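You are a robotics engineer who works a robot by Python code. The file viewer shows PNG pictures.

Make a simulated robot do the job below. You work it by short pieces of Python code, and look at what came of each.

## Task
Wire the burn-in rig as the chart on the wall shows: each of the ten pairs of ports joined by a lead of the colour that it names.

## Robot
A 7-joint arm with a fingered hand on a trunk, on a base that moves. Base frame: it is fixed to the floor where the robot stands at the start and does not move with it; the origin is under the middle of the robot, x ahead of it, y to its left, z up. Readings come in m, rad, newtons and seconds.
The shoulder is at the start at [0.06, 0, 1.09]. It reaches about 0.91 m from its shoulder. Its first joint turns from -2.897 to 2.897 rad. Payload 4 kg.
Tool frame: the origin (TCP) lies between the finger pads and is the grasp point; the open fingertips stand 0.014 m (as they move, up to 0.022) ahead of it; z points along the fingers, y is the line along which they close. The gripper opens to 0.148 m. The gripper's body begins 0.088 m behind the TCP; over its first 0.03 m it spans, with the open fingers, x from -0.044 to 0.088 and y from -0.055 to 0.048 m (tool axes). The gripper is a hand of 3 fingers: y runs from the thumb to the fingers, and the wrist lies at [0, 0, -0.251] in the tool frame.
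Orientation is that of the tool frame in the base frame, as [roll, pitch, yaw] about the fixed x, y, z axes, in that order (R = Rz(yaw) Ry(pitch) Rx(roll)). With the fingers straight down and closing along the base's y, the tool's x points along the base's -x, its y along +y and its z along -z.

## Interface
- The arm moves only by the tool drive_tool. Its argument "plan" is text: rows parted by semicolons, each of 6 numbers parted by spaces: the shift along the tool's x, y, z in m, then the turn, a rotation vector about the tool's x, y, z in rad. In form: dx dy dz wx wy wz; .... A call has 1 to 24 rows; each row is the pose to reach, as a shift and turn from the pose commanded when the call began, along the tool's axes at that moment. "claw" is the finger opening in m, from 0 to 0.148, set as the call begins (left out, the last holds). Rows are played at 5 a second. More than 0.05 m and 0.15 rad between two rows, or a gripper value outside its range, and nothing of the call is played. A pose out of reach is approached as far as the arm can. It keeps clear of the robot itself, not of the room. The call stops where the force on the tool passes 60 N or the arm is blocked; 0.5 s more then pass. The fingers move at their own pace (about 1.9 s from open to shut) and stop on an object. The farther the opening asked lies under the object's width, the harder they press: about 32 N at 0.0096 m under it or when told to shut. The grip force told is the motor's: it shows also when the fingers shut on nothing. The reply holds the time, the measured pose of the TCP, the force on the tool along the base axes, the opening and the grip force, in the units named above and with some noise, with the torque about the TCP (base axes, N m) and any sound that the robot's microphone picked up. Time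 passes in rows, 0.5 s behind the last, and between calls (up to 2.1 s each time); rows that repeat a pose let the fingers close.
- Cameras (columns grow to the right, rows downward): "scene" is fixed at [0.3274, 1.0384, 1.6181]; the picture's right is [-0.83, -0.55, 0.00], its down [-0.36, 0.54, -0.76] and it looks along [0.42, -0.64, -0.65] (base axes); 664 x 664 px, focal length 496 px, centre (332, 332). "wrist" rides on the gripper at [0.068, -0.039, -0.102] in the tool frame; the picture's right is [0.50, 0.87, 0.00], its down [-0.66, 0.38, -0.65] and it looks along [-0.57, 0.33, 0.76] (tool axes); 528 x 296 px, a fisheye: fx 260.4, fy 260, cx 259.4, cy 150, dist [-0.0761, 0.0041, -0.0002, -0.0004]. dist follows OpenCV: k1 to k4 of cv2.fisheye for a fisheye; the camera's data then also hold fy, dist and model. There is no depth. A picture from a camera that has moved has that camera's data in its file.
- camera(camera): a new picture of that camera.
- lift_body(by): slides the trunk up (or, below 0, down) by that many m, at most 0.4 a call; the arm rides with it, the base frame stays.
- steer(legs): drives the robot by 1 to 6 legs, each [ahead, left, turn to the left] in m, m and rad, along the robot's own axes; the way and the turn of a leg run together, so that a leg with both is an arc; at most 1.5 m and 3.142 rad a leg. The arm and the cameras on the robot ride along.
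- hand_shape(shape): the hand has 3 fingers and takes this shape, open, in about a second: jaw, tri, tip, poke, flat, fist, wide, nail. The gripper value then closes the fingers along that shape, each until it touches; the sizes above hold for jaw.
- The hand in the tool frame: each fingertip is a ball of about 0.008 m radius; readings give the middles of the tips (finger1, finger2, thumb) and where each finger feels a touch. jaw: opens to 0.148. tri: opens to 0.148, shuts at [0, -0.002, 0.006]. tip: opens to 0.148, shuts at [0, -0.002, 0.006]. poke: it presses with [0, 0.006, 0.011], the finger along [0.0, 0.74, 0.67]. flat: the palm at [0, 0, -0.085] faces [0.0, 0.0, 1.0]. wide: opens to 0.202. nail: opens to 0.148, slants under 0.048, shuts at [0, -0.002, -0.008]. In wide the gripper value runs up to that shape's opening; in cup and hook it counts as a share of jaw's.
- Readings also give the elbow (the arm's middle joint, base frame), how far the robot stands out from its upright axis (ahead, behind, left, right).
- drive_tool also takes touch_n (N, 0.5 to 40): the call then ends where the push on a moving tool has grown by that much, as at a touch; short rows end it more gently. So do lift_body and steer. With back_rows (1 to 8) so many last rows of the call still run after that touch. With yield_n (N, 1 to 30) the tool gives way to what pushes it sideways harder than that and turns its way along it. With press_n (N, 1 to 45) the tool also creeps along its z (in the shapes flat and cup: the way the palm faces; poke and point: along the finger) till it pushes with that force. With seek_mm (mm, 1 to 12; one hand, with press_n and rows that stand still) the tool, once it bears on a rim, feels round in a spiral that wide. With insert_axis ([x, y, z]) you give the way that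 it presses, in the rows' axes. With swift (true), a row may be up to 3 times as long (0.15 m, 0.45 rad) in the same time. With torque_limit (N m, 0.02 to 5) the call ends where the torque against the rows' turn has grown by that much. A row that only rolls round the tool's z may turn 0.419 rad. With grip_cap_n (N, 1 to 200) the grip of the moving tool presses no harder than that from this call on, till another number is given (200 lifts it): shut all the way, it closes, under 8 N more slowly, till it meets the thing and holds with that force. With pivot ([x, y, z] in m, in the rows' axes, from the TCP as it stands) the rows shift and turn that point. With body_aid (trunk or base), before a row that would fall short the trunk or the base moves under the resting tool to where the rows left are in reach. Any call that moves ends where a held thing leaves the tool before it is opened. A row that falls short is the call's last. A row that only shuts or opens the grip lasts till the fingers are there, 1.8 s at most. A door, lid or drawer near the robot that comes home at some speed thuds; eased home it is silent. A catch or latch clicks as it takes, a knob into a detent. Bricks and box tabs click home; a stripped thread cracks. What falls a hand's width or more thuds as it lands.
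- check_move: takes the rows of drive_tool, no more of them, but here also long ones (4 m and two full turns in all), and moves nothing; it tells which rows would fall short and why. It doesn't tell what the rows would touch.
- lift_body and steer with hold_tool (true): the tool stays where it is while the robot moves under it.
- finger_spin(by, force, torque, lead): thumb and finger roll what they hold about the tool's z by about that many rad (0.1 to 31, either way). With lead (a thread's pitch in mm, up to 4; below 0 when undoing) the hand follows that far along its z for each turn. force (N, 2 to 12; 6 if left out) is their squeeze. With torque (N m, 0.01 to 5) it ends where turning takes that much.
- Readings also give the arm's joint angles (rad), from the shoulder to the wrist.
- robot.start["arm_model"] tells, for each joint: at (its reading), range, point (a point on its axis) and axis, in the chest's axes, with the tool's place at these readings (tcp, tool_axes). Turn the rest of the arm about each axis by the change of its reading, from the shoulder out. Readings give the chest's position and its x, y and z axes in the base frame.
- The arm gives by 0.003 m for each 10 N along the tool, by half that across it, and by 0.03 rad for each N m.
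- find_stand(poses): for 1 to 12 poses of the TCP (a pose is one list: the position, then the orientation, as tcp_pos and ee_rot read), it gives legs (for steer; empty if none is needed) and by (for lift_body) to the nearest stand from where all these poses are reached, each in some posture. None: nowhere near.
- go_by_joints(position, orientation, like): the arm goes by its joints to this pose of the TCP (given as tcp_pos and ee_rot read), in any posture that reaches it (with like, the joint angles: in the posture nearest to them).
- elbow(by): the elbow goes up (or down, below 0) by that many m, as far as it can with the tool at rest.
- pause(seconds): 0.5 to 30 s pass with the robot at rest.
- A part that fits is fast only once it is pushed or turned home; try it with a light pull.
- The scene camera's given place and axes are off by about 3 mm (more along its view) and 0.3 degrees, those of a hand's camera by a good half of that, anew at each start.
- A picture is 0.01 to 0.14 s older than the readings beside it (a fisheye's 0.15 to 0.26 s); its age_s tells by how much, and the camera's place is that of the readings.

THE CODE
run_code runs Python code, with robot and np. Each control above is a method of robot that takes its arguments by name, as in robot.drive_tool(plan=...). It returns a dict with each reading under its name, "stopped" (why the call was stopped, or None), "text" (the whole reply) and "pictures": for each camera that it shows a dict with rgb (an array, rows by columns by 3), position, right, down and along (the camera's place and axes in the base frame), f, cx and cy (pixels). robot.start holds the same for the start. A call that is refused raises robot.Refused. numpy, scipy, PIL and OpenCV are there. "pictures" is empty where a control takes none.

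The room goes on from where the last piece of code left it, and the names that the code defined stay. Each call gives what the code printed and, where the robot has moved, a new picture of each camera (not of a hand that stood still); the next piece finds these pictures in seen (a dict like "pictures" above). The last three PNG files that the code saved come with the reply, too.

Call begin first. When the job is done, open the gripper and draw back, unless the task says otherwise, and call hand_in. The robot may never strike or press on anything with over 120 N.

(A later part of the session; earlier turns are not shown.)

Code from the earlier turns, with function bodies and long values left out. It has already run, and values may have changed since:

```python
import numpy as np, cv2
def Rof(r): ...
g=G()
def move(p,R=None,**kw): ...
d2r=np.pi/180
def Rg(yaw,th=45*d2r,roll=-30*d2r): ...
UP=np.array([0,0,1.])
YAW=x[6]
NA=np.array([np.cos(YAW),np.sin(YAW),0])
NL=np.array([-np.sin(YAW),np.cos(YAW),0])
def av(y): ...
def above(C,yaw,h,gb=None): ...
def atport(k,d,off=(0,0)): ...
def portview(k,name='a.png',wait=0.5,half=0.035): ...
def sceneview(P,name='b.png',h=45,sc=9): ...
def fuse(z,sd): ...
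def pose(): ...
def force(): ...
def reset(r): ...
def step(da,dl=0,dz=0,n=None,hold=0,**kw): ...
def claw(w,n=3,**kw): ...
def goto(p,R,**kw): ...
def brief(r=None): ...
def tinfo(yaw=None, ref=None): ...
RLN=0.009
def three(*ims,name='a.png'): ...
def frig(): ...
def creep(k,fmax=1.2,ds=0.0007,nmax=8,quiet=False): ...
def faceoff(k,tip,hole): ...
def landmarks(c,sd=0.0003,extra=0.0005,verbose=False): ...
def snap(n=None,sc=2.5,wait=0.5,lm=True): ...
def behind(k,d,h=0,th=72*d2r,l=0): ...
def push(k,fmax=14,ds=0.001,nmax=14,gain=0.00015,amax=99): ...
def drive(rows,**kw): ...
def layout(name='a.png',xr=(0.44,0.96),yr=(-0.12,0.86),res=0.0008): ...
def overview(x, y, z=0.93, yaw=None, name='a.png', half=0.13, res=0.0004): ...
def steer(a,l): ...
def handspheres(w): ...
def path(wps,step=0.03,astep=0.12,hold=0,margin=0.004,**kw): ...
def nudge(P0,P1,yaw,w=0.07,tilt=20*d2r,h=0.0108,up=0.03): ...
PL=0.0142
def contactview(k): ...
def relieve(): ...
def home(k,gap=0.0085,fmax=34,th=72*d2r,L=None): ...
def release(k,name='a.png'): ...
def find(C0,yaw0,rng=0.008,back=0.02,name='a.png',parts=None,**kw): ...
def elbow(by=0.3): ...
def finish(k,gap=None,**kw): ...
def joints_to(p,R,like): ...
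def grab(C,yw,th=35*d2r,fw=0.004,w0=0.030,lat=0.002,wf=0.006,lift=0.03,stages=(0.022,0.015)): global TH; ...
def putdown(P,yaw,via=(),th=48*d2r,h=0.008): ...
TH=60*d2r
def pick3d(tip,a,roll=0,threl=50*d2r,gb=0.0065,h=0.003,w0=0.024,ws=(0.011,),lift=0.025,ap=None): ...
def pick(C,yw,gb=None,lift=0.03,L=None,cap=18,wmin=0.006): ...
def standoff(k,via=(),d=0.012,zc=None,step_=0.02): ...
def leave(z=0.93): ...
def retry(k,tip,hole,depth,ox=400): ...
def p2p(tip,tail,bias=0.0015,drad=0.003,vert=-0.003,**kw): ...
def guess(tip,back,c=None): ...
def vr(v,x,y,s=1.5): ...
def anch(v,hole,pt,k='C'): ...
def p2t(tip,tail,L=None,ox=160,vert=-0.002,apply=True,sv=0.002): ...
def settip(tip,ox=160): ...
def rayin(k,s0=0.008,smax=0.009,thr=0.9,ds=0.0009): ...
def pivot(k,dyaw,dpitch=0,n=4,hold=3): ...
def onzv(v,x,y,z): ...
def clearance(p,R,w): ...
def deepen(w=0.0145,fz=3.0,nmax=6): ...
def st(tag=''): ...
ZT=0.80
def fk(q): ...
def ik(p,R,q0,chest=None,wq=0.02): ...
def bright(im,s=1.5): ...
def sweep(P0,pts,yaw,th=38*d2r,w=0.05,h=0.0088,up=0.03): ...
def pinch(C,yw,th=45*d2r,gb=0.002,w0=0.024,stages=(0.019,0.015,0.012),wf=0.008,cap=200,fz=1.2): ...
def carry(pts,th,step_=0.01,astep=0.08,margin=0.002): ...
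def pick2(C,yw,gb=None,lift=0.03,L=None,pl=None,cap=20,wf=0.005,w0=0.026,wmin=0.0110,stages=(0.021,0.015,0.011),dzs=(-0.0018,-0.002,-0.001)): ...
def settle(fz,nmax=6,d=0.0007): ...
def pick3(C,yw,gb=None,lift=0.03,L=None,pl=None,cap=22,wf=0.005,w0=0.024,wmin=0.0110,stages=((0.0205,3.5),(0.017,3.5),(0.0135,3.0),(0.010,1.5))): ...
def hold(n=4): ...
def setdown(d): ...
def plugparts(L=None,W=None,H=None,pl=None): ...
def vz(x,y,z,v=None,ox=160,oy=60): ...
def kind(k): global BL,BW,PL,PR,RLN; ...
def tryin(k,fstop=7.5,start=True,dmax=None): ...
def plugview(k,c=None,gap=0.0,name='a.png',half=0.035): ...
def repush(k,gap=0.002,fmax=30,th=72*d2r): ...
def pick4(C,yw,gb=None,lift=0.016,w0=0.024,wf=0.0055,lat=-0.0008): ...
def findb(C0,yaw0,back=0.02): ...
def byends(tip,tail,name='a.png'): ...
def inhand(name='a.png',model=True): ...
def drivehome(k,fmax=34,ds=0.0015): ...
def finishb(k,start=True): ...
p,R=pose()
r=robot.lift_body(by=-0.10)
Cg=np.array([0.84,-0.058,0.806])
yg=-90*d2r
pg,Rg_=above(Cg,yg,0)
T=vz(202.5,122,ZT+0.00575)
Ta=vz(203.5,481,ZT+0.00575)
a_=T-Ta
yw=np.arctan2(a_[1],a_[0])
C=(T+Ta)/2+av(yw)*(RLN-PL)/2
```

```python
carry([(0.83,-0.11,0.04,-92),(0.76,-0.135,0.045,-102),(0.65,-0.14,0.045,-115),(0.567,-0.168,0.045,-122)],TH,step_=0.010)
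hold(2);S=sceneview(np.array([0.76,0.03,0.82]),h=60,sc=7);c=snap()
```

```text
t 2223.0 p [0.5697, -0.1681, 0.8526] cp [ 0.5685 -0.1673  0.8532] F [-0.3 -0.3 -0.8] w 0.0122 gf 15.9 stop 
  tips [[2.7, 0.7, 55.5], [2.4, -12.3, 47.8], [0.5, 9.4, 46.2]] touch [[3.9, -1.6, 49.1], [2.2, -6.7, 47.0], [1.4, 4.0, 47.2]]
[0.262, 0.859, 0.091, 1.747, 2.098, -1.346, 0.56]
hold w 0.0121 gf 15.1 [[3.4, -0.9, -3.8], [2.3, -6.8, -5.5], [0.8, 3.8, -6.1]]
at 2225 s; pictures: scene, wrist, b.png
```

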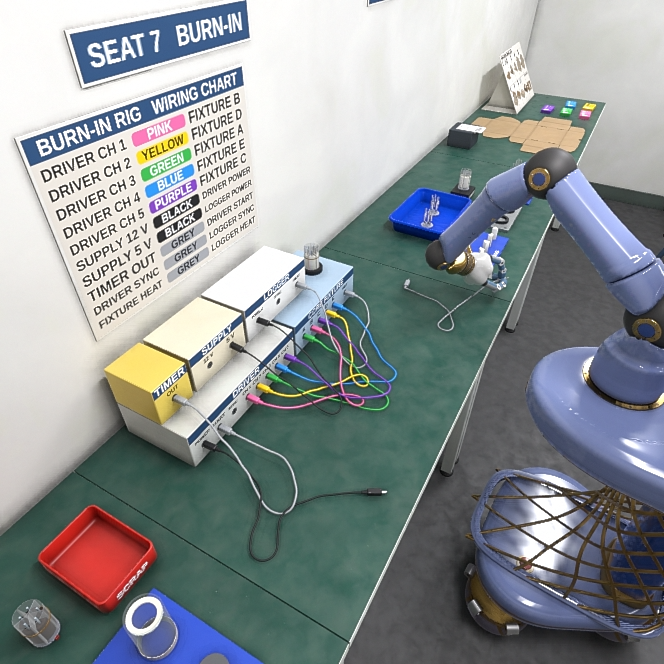

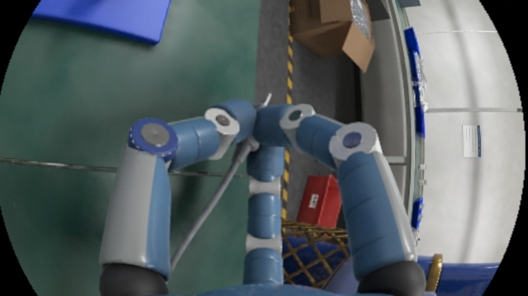

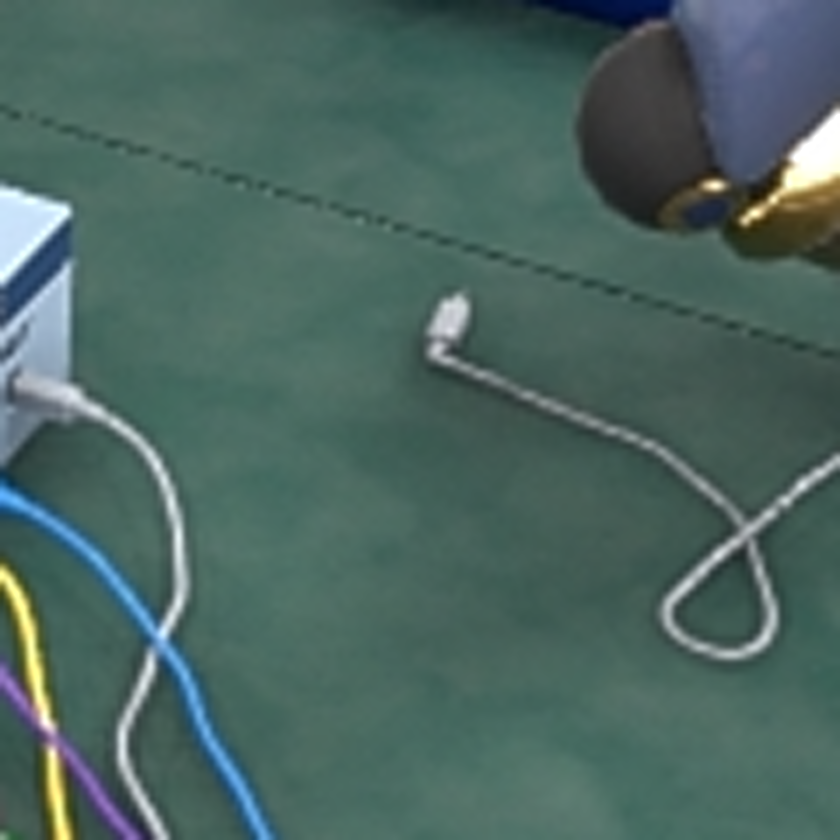

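```python
carry([(0.60,-0.14,0.08,-100),(0.68,-0.09,0.10,-60),(0.72,0.0,0.09,-15),(0.71,0.10,0.07,10)],TH,step_=0.012,astep=0.07)
if g.r['width']>0.008 and not g.r['stopped']:
    r=robot.steer(legs=[[-0.11,0.03,0],[0,0.22,0]],touch_n=15);reset(r);print(r['robot x, y, heading'],r['stopped'],r['tcp_pos'],r['width'])
    hold(2);layout('a.png',xr=(0.44,1.0),yr=(-0.30,0.86),res=0.001)
```

```text
t 2232.9 p [0.7095, 0.1, 0.8785] cp [0.7091 0.0999 0.8786] F [0.6 0.2 0.5] w 0.0122 gf 15.4 stop 
  tips [[2.7, 0.7, 80.9], [1.6, -11.8, 71.8], [0.6, 9.4, 71.6]] touch [[2.2, -0.5, 75.2], [1.8, -7.9, 73.6], [0.9, 5.9, 72.7]]
[0.412, 0.538, 0.272, 2.475, -0.295, -0.867, 0.944]
[0.0432, 0.3531, 0.006] None [0.5985, 0.3525, 0.8792] 0.0122
hold w 0.0122 gf 16.1 [[2.1, -0.1, -3.4], [2.5, -6.8, -6.0], [1.6, 5.0, -6.0]]
at 2242 s; pictures: scene, wrist, a.png
```

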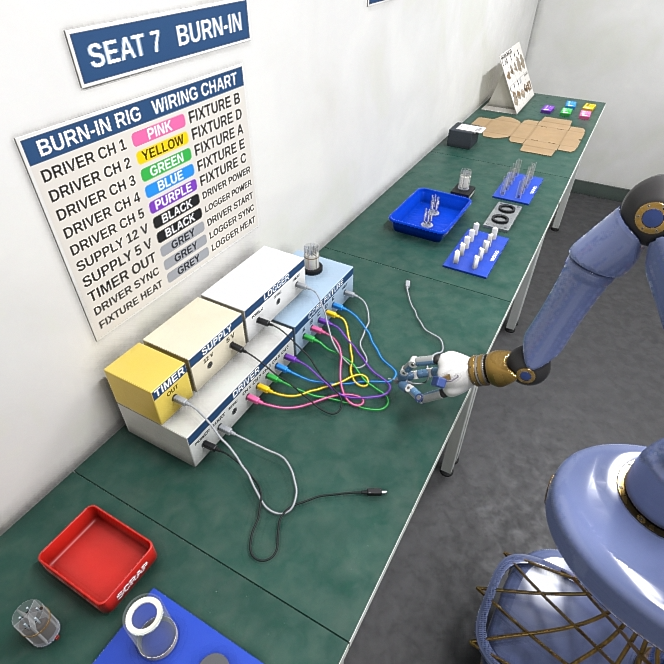

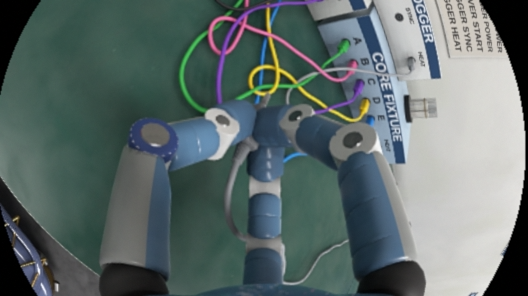

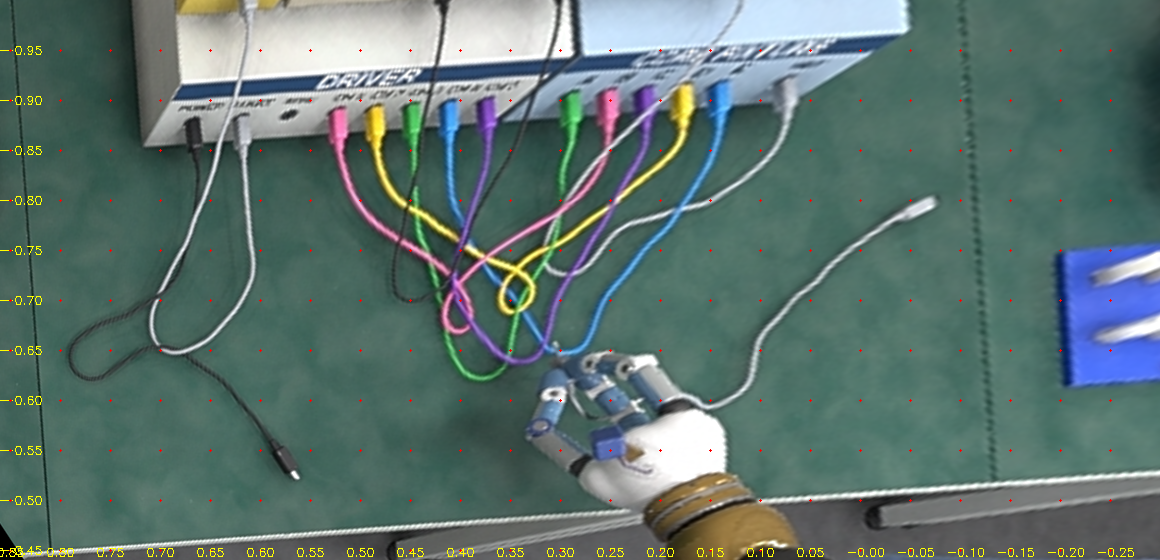

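```python
step(0,0,-0.025,n=5)
r=robot.steer(legs=[[-0.04,0.05,0],[0,0.13,0]],touch_n=15);reset(r);print(r['robot x, y, heading'],r['stopped'],r['tcp_pos'],r['width'])
r=robot.steer(legs=[[0.055,0.015,0]],touch_n=15);reset(r);print(r['robot x, y, heading'],r['stopped'],r['tcp_pos'],r['width'])
carry([(0.68,0.555,0.045,8),(0.76,0.572,0.045,5)],TH,step_=0.010)
standoff('SYNC',step_=0.008);hold(2);layout('b.png',xr=(0.44,1.0),yr=(-0.10,0.86),res=0.001)
```

```text
[0.0008, 0.5337, 0.009] None [0.5569, 0.533, 0.8528] 0.0118
[0.0607, 0.5469, 0.014] None [0.6113, 0.5513, 0.854] 0.0111
t 2255.2 p [0.76, 0.5715, 0.8535] cp [0.7594 0.5717 0.8536] F [-0.2 -0.3 -0.4] w 0.0117 gf 14.6 stop 
  tips [[0.6, 0.2, 55.3], [2.0, -12.0, 46.9], [0.6, 9.4, 46.6]] touch [[3.1, -1.4, 48.4], [1.9, -7.2, 46.7], [1.5, 5.2, 46.8]]
[0.208, 0.792, 0.241, 1.951, -0.01, -0.625, 0.853]
t 2259.7 p [0.8192, 0.5855, 0.8472] cp [0.8183 0.5851 0.8453] F [ 0.26 -0.08 -0.35] w 0.0119 gf 15.2 stop 
  tips [[3.3, 0.8, 47.1], [2.4, -12.2, 40.1], [0.7, 9.4, 38.4]] touch [[2.3, 0.2, 41.9], [1.9, -7.1, 39.2], [1.0, 4.6, 40.1]]
tip [-11.9671  -0.4605  -0.341 ] joints [0.138, 0.904, 0.215, 1.707, 0.066, -0.513, 0.819] elbow [0.4018, 0.5231, 1.2238]
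hold w 0.0120 gf 15.0 [[2.2, -0.2, -3.8], [2.4, -7.8, -5.6], [1.3, 4.7, -5.9]]
at 2261 s; pictures: scene, wrist, a.png, b.png
```

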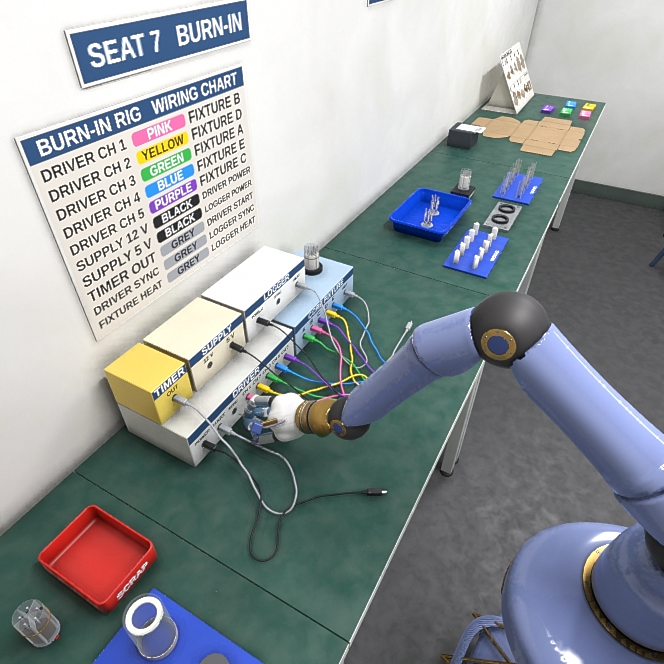

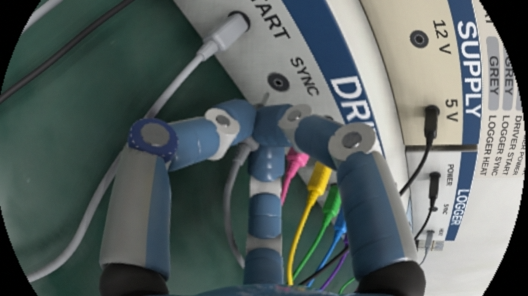

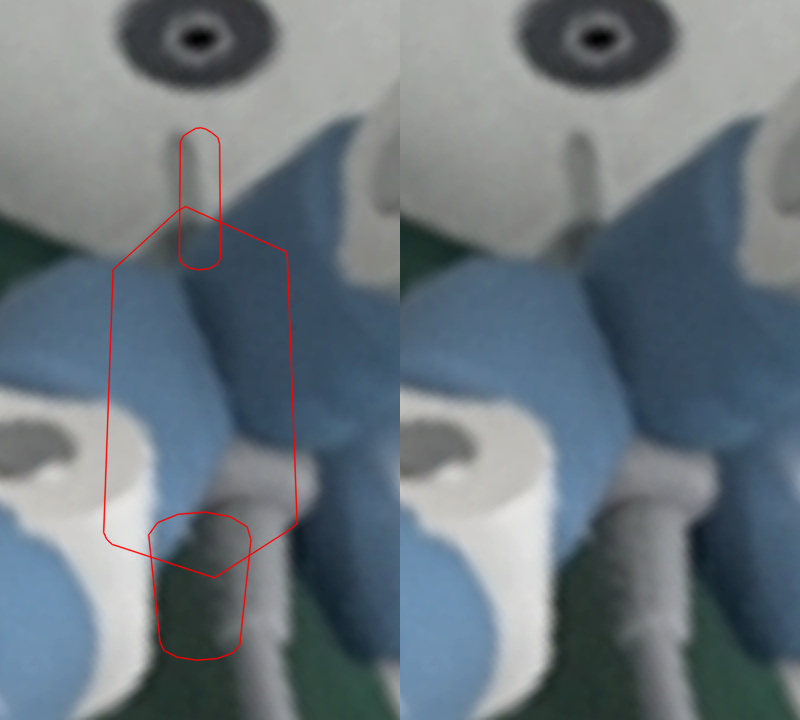

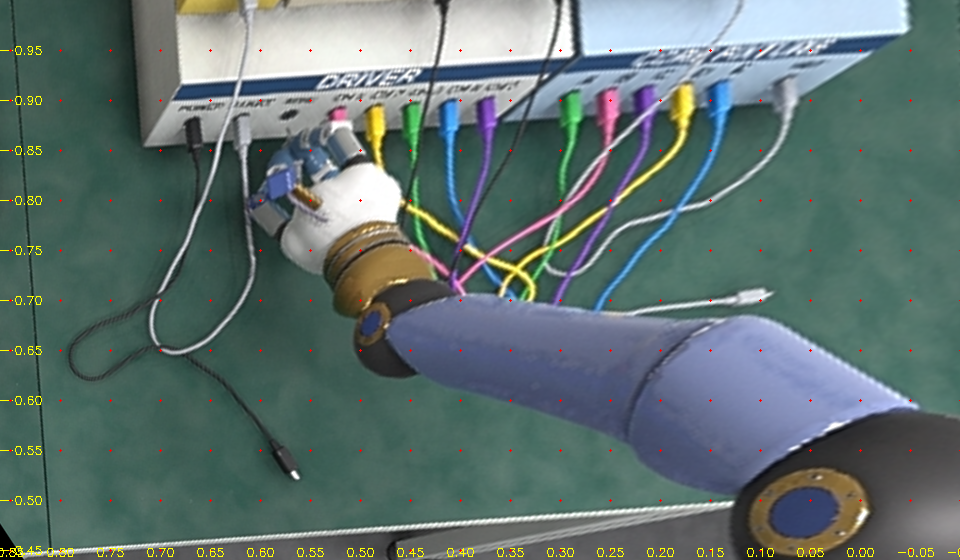

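```python
p2p((180,131),(253,634),vert=-0.0022)
if finish('SYNC',fstop=5.5): leave()
layout('b.png',xr=(0.44,1.0),yr=(-0.10,0.86),res=0.001)
```

```text
res [ 1.08 -1.78  0.25 -2.09] tip moved [ 0.7  1.  -1.7] pitch -4.9 yaw 4.0
-2.3 [-0.2 -0.2 -0.2] ; -1.3 [-0.2 -0.1 -0.6] ; -0.3 [-0.   0.   0.2] ; 0.1 [-1.3 -0.3  0.2] ; 0.4 [-3.3  0.2  0.4] ; 
face 0.37734486329864514
tip in port frame (a,l,z) mm [ 1.5938 -0.263   0.0753] F [-2.78 -0.24  0.64]
at 2269 s; pictures: scene, wrist, a.png, b.png
```

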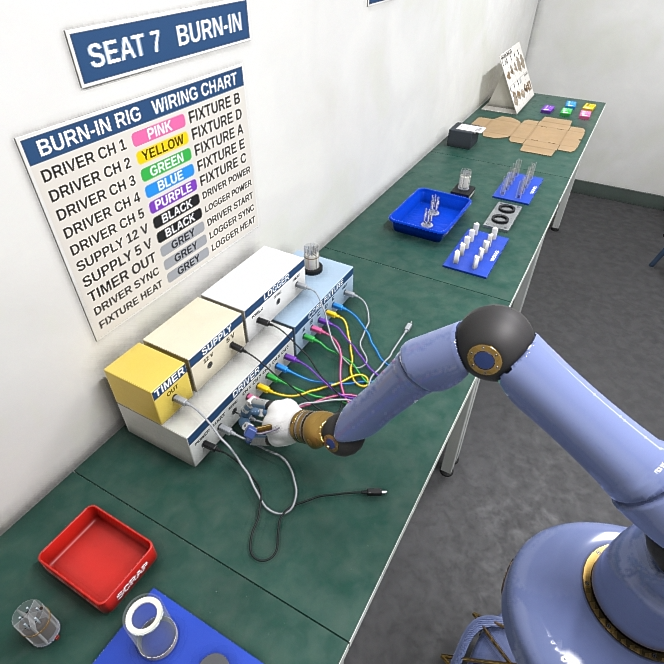

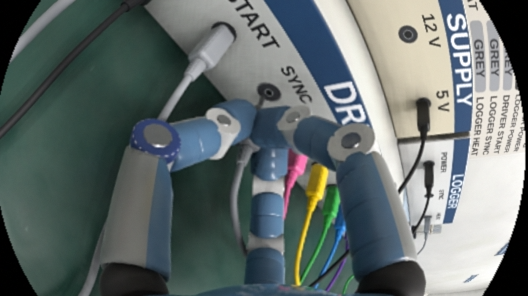

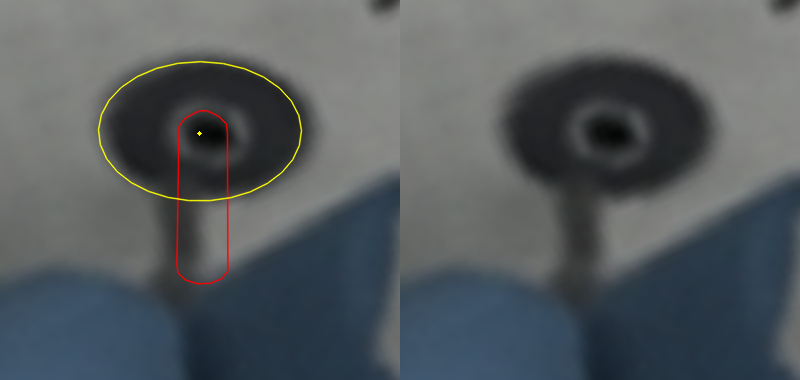

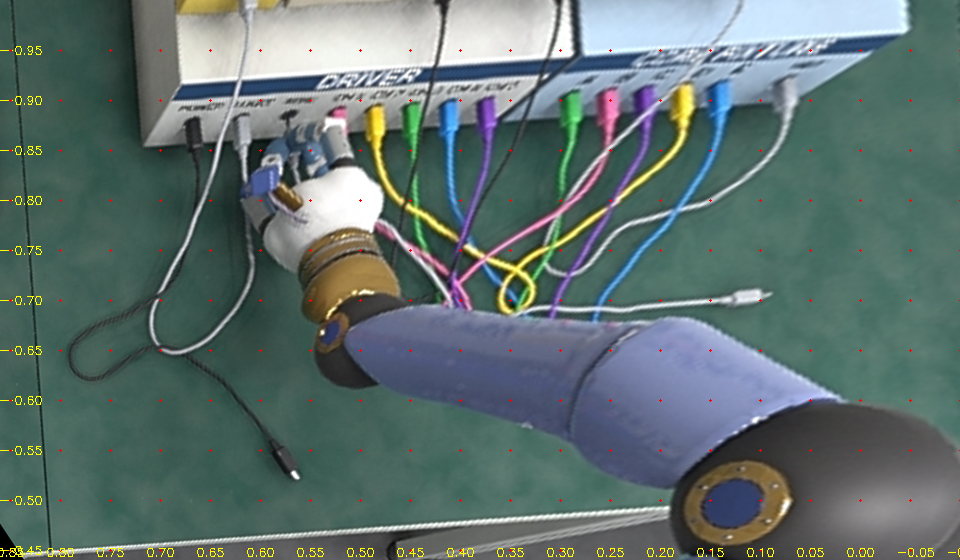

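```python
tip0=g.tip.copy()
retry('SYNC',(577,172),(610,133),0.4);print((Rof(g.r)@(g.tip-tip0))@np.array([NA,NL,UP]).T*1000)
goto(*atport('SYNC',0.011),step=0.003);o,im=inhand();hold(2)
```

```text
tip off hole (l,z) mm -1.195923308193037 -5.137811816135041
[-1.1846 -0.9257 -5.218 ]
hold w 0.0052 gf 0.9 [[nan, nan, nan], [3.8, -8.0, -7.6], [4.3, 3.8, -8.5]]
at 2274 s; pictures: scene, wrist, a.png
```

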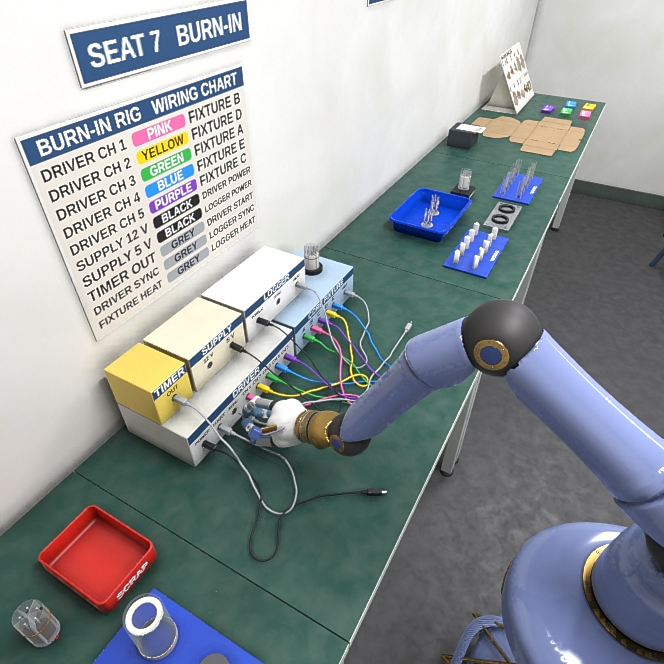

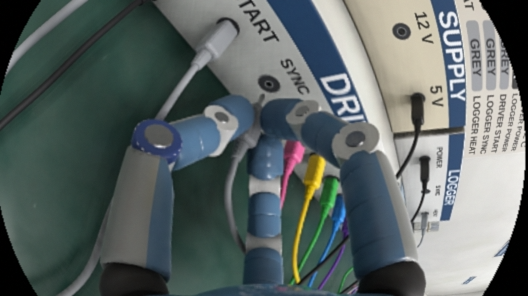

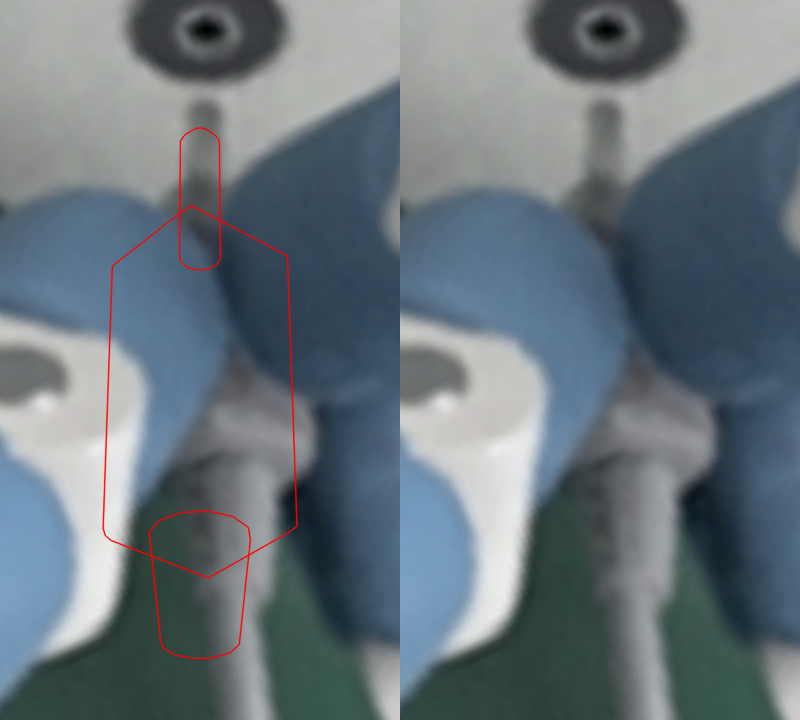

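```python
p,R=pose()
path([(p-0.025*NA-0.018*UP,R),(p-0.07*NA-0.022*UP,R)],step=0.005,margin=None);brief();tinfo()
p,R=pose();r=move(p-0.012*UP,R,step=0.001,touch_n=1.5,margin=None);tinfo()
step(0,0,0.0008,n=1,hold=4,claw=0.022,grip_cap_n=200);step(0,0,0.03,n=5)
C,yw=find(np.array([p[0]+0.008,p[1],0.806]),YAW+3*d2r,rng=0.01)
```

```text
t 2277.2 p [0.7477, 0.5834, 0.8281] cp [0.7472 0.5831 0.8271] F [ 0.   0.  -0.4] w 0.0057 gf 0.3 stop 
  tips [[8.1, -0.5, 32.9], [3.0, -13.5, 19.2], [4.5, 11.1, 19.1]] touch [None, [3.0, -8.0, 19.9], [4.5, 3.8, 19.0]]
STOPPED stopped in row 12: the force on the tool changed by as much as was ask
  tips [[8.1, -0.5, 23.1], [3.3, -15.2, 9.6], [4.6, 10.0, 8.9]] touch [None, [2.9, -8.4, 10.4], [3.6, 4.1, 8.8]]
plug [0.7616 0.5854 0.8058] yaw 34.6 shift mm [6.4158 2.3724] score 0.83
joints [0.234, 0.716, 0.26, 2.059, -0.073, -0.648, 0.881] elbow [0.3611, 0.5065, 1.2781]
at 2286 s; pictures: scene, wrist, a.png
```

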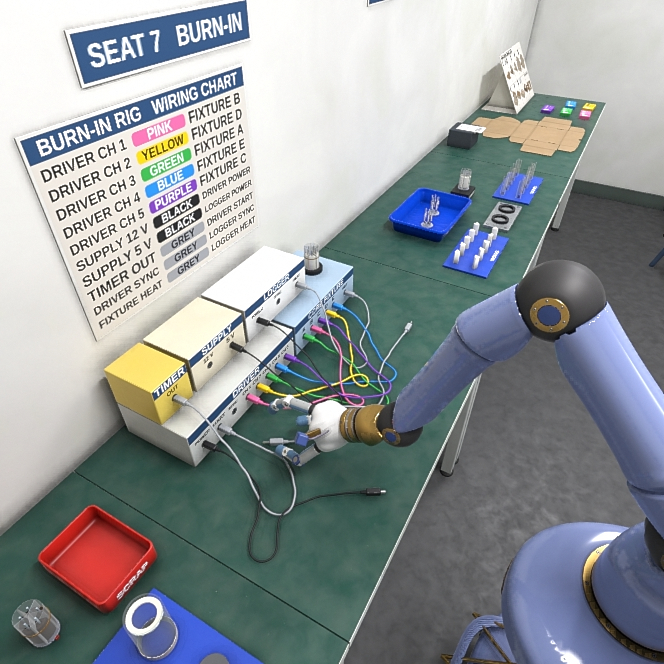

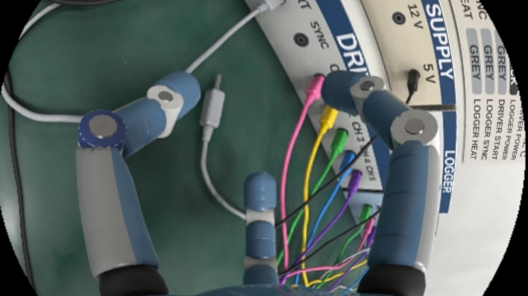

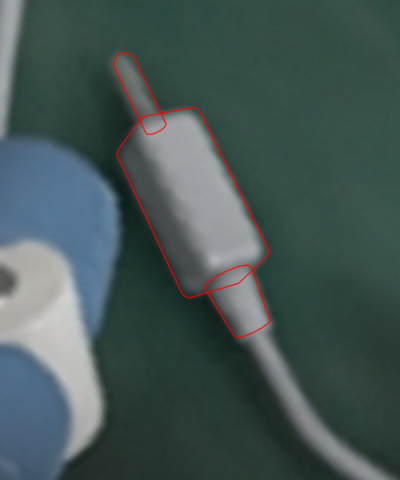

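```python
C,yw=find(C,yw,rng=0.004,name='b.png')
if pick4(C,yw):
    carry([(0.765,0.582,0.04,20),(0.785,0.583,0.045,5)],TH,step_=0.008,astep=0.06)
    standoff('SYNC',step_=0.008);hold(2)
```

```text
plug [0.7591 0.5856 0.8058] yaw 35.2 shift mm [-2.4935  0.1354] score 0.84
joints [0.773, 0.953, 0.717, 1.819, -1.281, -0.318, 1.328] elbow [0.343, 0.3681, 1.2152]
STOPPED stopped in row 9: the force on the tool changed by as much as was aske
z0 3.8 True  tips [[15.0, -1.1, 34.4], [0.0, -17.1, 9.3], [-0.3, 16.2, 9.1]] touch [None, [-16.2, -31.0, 0.5], [5.2, 16.0, 0.6]]
0.0205 h 2.4 F [-0.4 -0.3  0.7] w 0.017 gf 1.0  tips [[11.8, -0.9, 30.5], [1.1, -13.1, 9.3], [0.2, 14.0, 9.5]] touch [None, [0.9, -5.8, 8.8], [1.3, 6.3, 7.8]]
0.0175 h 0.4 F [-0.   0.6  3.2] w 0.0177 gf 0.1  tips [[12.5, 0.5, 26.8], [1.6, -13.6, 7.7], [0.7, 14.2, 7.8]] touch [None, [-15.3, -27.7, -1.5], [4.7, 10.1, 3.1]]
0.0145 h -0.3 F [-0.7  1.   5.7] w 0.0135 gf 0.1  tips [[12.5, 0.5, 26.1], [0.5, -13.8, 6.5], [2.2, 12.5, 7.5]] touch [None, [-14.1, -28.6, -1.8], [7.2, 10.1, 0.8]]
0.0115 h -0.3 F [-0.7  0.4  3.6] w 0.0122 gf 3.5  tips [[8.8, 0.3, 22.8], [1.9, -13.1, 9.0], [1.1, 10.9, 8.2]] touch [None, [1.5, -7.4, 7.6], [3.5, 6.4, 4.6]]
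0.0085 h -1.7 F [-0.8 -0.2  5.8] w 0.011 gf 9.0  tips [[2.5, 0.0, 17.9], [1.5, -12.3, 8.6], [1.8, 10.5, 7.7]] touch [[5.8, -2.5, 10.8], [1.6, -8.1, 8.1], [3.4, 5.4, 5.3]]
0.0055 h -1.7 F [-0.1  0.4  5.7] w 0.0106 gf 16.4  tips [[2.5, 0.0, 17.9], [1.5, -12.4, 8.6], [1.3, 9.4, 7.9]] touch [[7.5, -0.7, 10.9], [1.4, -7.1, 8.3], [1.7, 5.2, 7.7]]
hold w 0.0104 gf 7.5 [[nan, nan, nan], [2.6, -6.5, -7.8], [1.4, 5.6, -8.5]]
  tips [[2.5, -0.2, 34.2], [2.5, -12.2, 23.1], [1.5, 10.6, 23.2]] touch [None, [3.0, -6.4, 22.9], [1.4, 5.5, 23.1]]
t 2316.5 p [0.7831, 0.5834, 0.8536] cp [0.7835 0.583  0.8536] F [-0.3 -0.5  0.3] w 0.0105 gf 11.9 stop 
  tips [[1.1, 0.5, 54.1], [1.4, -11.3, 46.0], [1.6, 10.6, 45.7]] touch [[2.7, 1.0, 48.9], [1.4, -6.6, 46.4], [2.6, 5.6, 45.9]]
[0.178, 0.826, 0.241, 1.862, 0.024, -0.574, 0.833]
t 2320.1 p [0.8191, 0.5859, 0.8455] cp [0.8188 0.5851 0.8446] F [0.09 0.25 0.05] w 0.011 gf 8.0 stop 
  tips [[3.5, 0.7, 47.7], [1.9, -11.9, 38.6], [1.5, 10.1, 37.3]] touch [None, [1.8, -6.6, 37.2], [1.8, 6.0, 37.3]]
tip [-11.8491  -0.2694  -1.0804] joints [0.127, 0.904, 0.208, 1.705, 0.084, -0.511, 0.803] elbow [0.4065, 0.527, 1.2242]
hold w 0.0104 gf 7.8 [[nan, nan, nan], [1.7, -6.5, -7.5], [2.5, 5.4, -7.7]]
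at 2321 s; pictures: scene, wrist, b.png, a.png
```

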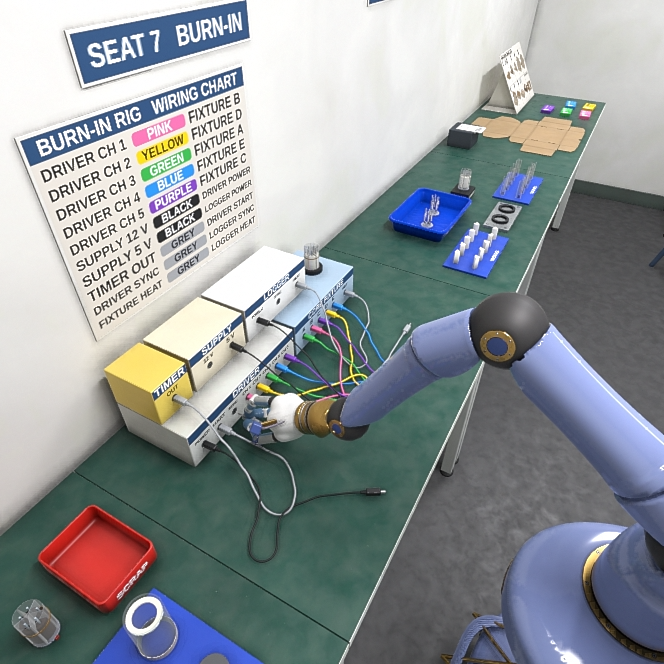

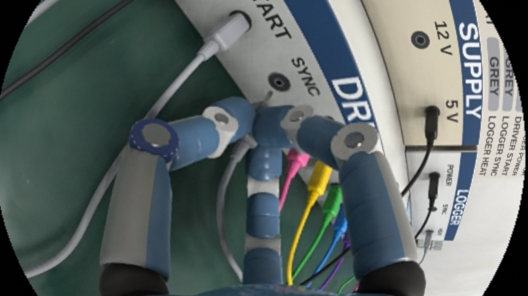

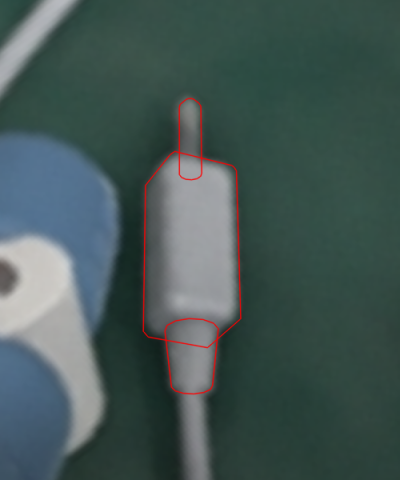

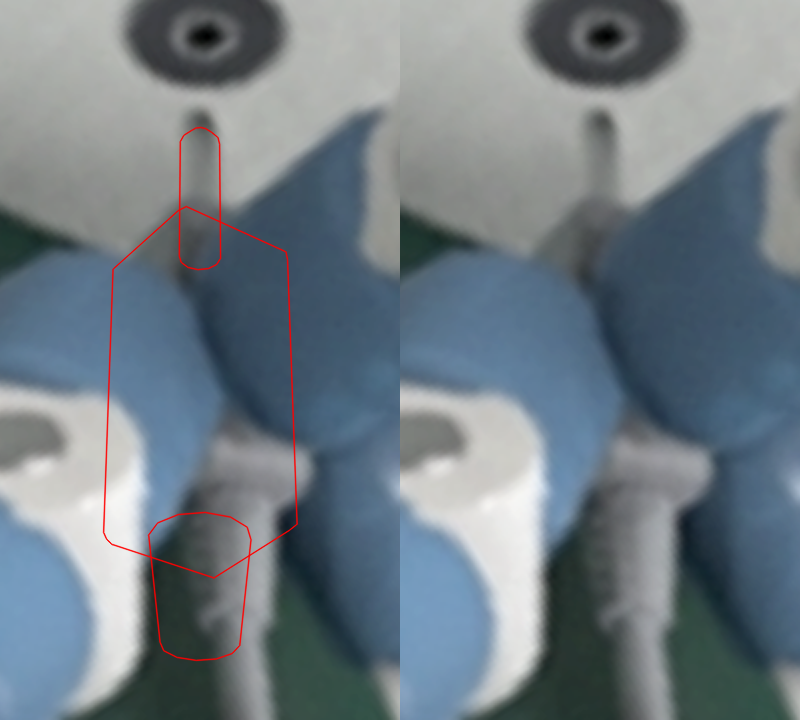

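```python
claw(0.002,5,grip_cap_n=17);hold(3);o,im=inhand()
```

```text
hold w 0.0110 gf 7.8 [[nan, nan, nan], [1.7, -6.5, -6.9], [2.0, 5.2, -7.3]]
at 2325 s; pictures: scene, wrist, a.png
```

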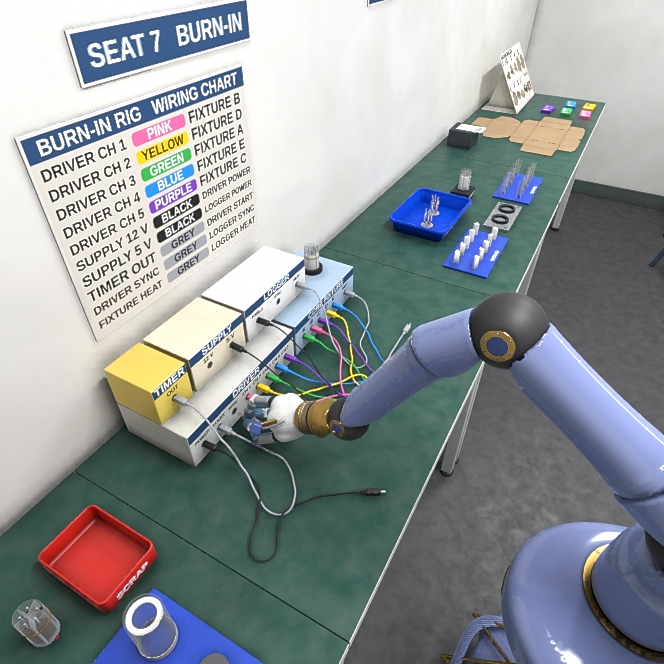

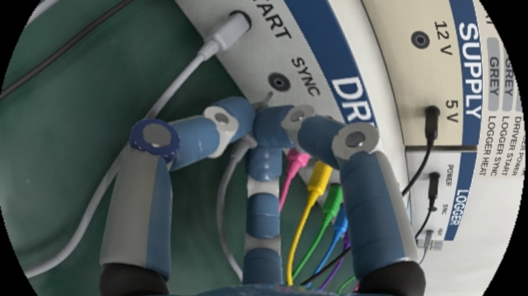

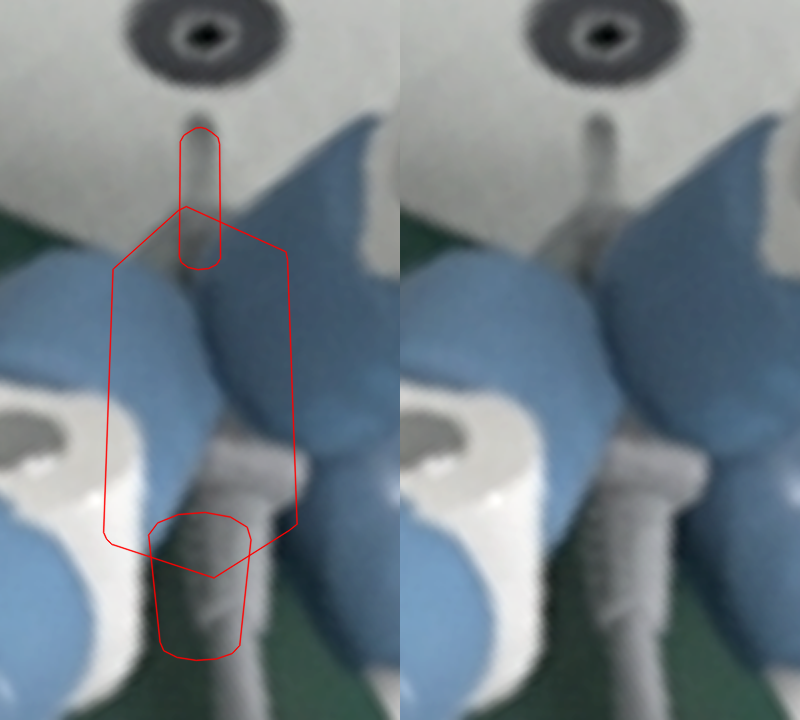

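```python
p2p((200,112),(233,622),vert=-0.002)
st_,depth=tryin('SYNC',fstop=5.0);print(st_,depth);contactview('SYNC');tinfo();brief()
```

```text
res [ 0.6  -0.9   0.04 -1.14] tip moved [1.9 0.2 0.4] pitch -1.4 yaw 1.9
-1.9 [ 0.2 -0.  -0.4] ; -1.2 [ 0.   0.3 -0.2] ; -0.5 [-0.1 -0.2  0.2] ; 0.2 [-0.5  0.  -0.2] ; 1.2 [-0.1 -0.1  0. ] ; 2.0 [ 0.2 -0.1  0.1] ; 2.8 [-0.7  0.2  0.1] ; 3.3 [-1.8  0.3 -0. ] ; 3.9 [-2.7  0.4  0.7] ; 4.5 [-3.8  0.6  1. ] ; 5.9 [-2.8  0.7  0.8] ; 6.7 [-3.4  0.5  1.5] ; 7.5 [-4.   0.2  1.2] ; 7.8 [-5.9  0.6  1.2] ; 
tip [ 9.9364 -0.3932  1.08  ]
in 7.759470573859973
tip in port frame (a,l,z) mm [ 9.9364 -0.3932  1.08  ] F [-6.43 -0.24  1.52]
  tips [[1.1, -0.9, 47.6], [1.4, -11.6, 38.2], [2.0, 10.7, 38.2]] touch [[5.7, 1.3, 41.4], [0.8, -7.2, 38.7], [2.1, 5.7, 38.4]]
t 2341.7 p [0.836, 0.5871, 0.8471] cp [0.8373 0.5881 0.8463] F [-6.43 -0.24  1.52] w 0.0108 gf 17.7 stop
at 2342 s; pictures: scene, wrist, a.png
```

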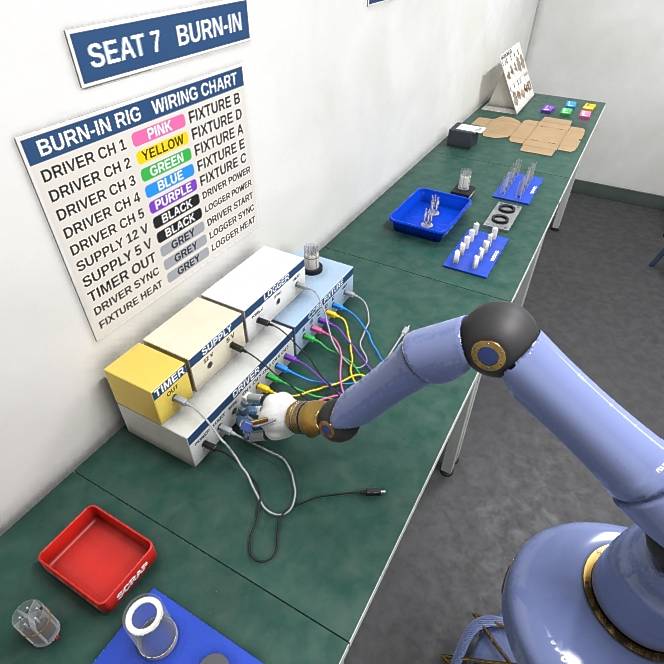

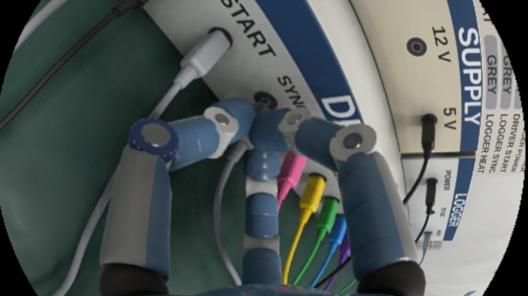

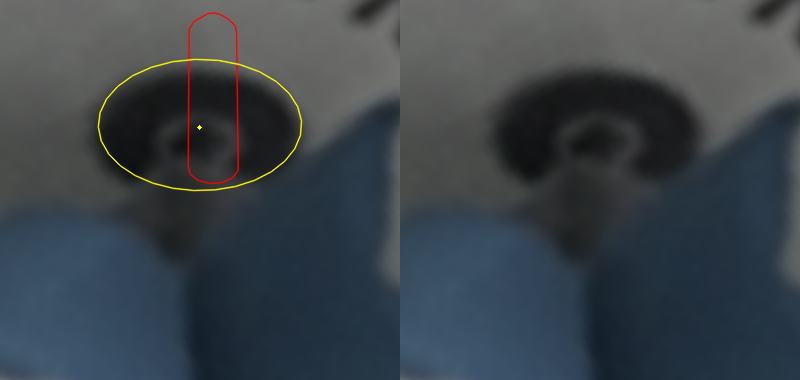

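```python
if home('SYNC',gap=0.008):
    release('SYNC');leave()
    c=overview(0.60,0.60,z=0.92,half=0.14,res=0.0004,name='b.png');print(g.r['joint angles'])
```

```text
F [-0.9 -0.2  1.4] w 0.004  tips [[6.9, 0.4, 42.7], [4.2, -7.4, 29.0], [4.1, 8.0, 29.9]] touch [[13.5, -0.9, 39.1], [4.4, -3.0, 31.1], [4.5, 3.2, 32.2]]
0.3 [-3. -1.  3.] ; 1.1 [-5. -1.  4.] ; 1.7 [-8. -1.  4.] ; 2.4 [-10.  -1.   4.] ; 3.3 [-12.  -1.   4.] ; 5.4 [-10.   0.   4.] snap; 7.1 [-10.  -0.   3.] ; 8.1 [-11.  -0.   3.] ; 7.7 [-16.  -0.   3.] ; 8.6 [-18.   0.   3.] ; 9.4 [-20.   0.   2.] ; 9.1 [-25.  -0.   2.] ; 
SNAP None
j [0.236, 0.599, 0.309, 2.035, 0.086, -0.569, 0.806]
[0.347, 0.311, 0.49, 2.321, 0.684, -0.237, 1.382]
at 2374 s; pictures: scene, wrist, a.png, b.png
```

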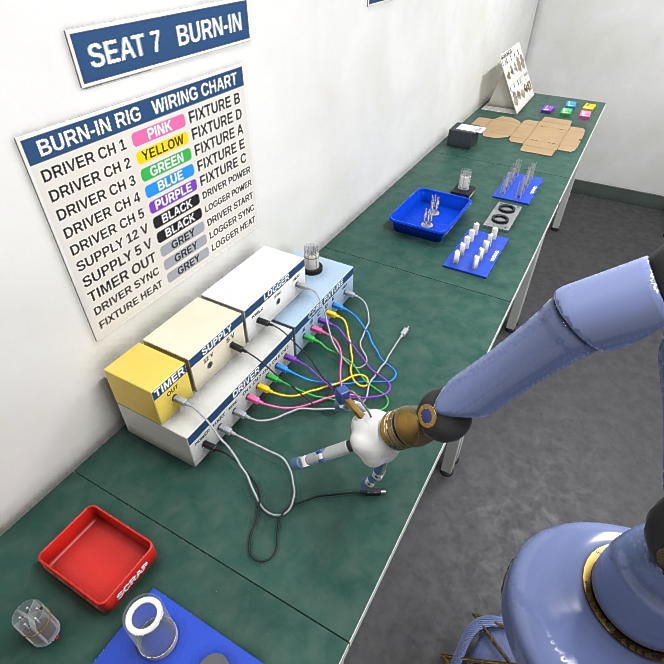

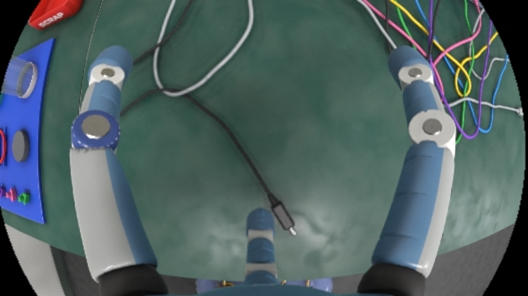

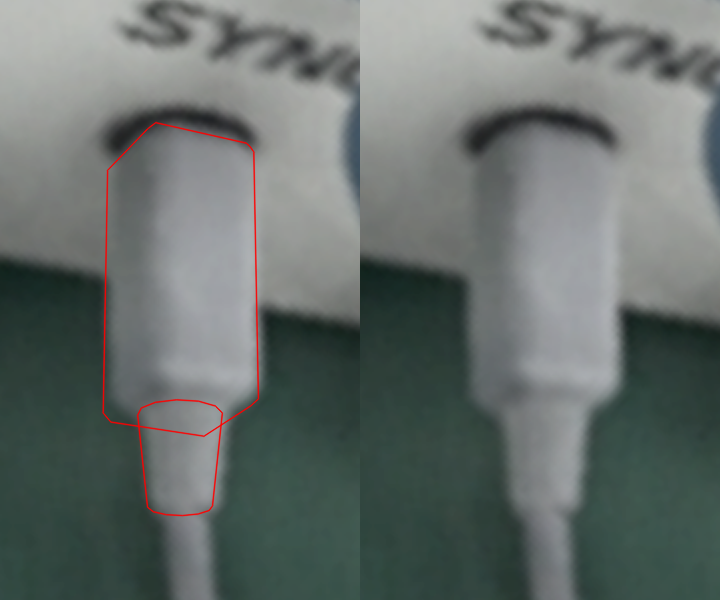

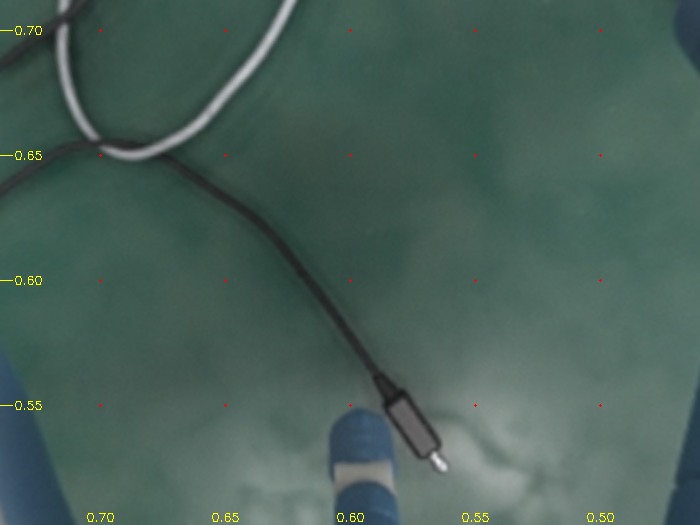

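```python
kind('black')
Cb=np.array([0.542,0.575,0.805]);yb=-143*d2r
for by in (0.60,0.70,0.78):
    ch=np.array([0.06,by,g.r['chest position'][2]+0.05]);q=np.array([0.1,1.0,0.2,1.2,2.4,-1.7,0.6]);print('base y',by)
    for P,y_ in [(Cb+0.11*UP,-143),(Cb+0.01*UP,-143),((0.575,0.50,0.85),-80),((0.70,0.52,0.87),0),((0.89,0.575,0.935),4)]:
        q,e=ik(P,Rg(y_*d2r,TH),q,chest=ch);print('  ',y_,q.round(2),round(e,3))
```

```text
base y 0.6
   -143 [-0.05  1.16  0.23  1.06  2.57 -1.96  0.75] 0.0
   -143 [-0.06  1.38  0.22  0.92  2.55 -1.87  0.78] 0.0
   -80 [-0.04  0.95  0.25  1.88  1.71 -1.28  0.71] 0.001
   0 [ 0.57  0.85  0.38  2.13 -0.15 -0.78  0.76] 0.001
   4 [ 0.28  0.98  0.32  1.38 -0.02 -0.22  0.76] 0.0
base y 0.7
   -143 [ 0.1   1.12  0.18  1.12  2.47 -1.86  0.62] 0.0
   -143 [ 0.09  1.34  0.17  0.99  2.46 -1.78  0.66] 0.0
   -80 [ 0.14  0.92  0.19  1.94  1.52 -1.16  0.7 ] 0.001
   0 [ 0.9   0.92  0.51  2.   -0.42 -0.61  0.75] 0.001
   4 [ 0.57  1.08  0.54  1.29 -0.35 -0.11  0.81] 0.0
base y 0.78
   -143 [ 0.21  1.13  0.13  1.09  2.39 -1.81  0.49] 0.0
   -143 [ 0.2   1.36  0.13  0.96  2.38 -1.73  0.55] 0.0
   -80 [ 0.3   0.92  0.15  1.92  1.37 -1.08  0.67] 0.001
   0 [ 1.35  1.23  0.95  1.84 -0.17 -0.3   0.05] 0.001
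   4 [ 0.76  1.21  0.75  1.13 -0.03  0.06  0.25] 0.001
at 2374 s; pictures: none, as the robot has not moved
```

```python
p,R=pose();move(p+[0.05,0,0.06],R,claw=0.06)
r=robot.lift_body(by=0.05);reset(r)
steer(0.02,0.11)
joints_to(Cb+[0.015,0.012,0.11],Rg(yb,57*d2r),[0.05,1.1,0.2,1.15,2.5,-1.8,0.65])
findb(Cb,yb)
```

```text
base [0.076, 0.6625, 0.019] None
joints [0.03, 1.079, 0.194, 1.168, 2.548, -1.84, 0.691] elbow [0.4539, 0.6617, 1.2236] None
[0.009, 1.239, 0.178, 1.047, 2.529, -1.857, 0.702]
at 2383 s; pictures: scene, wrist, a.png
```

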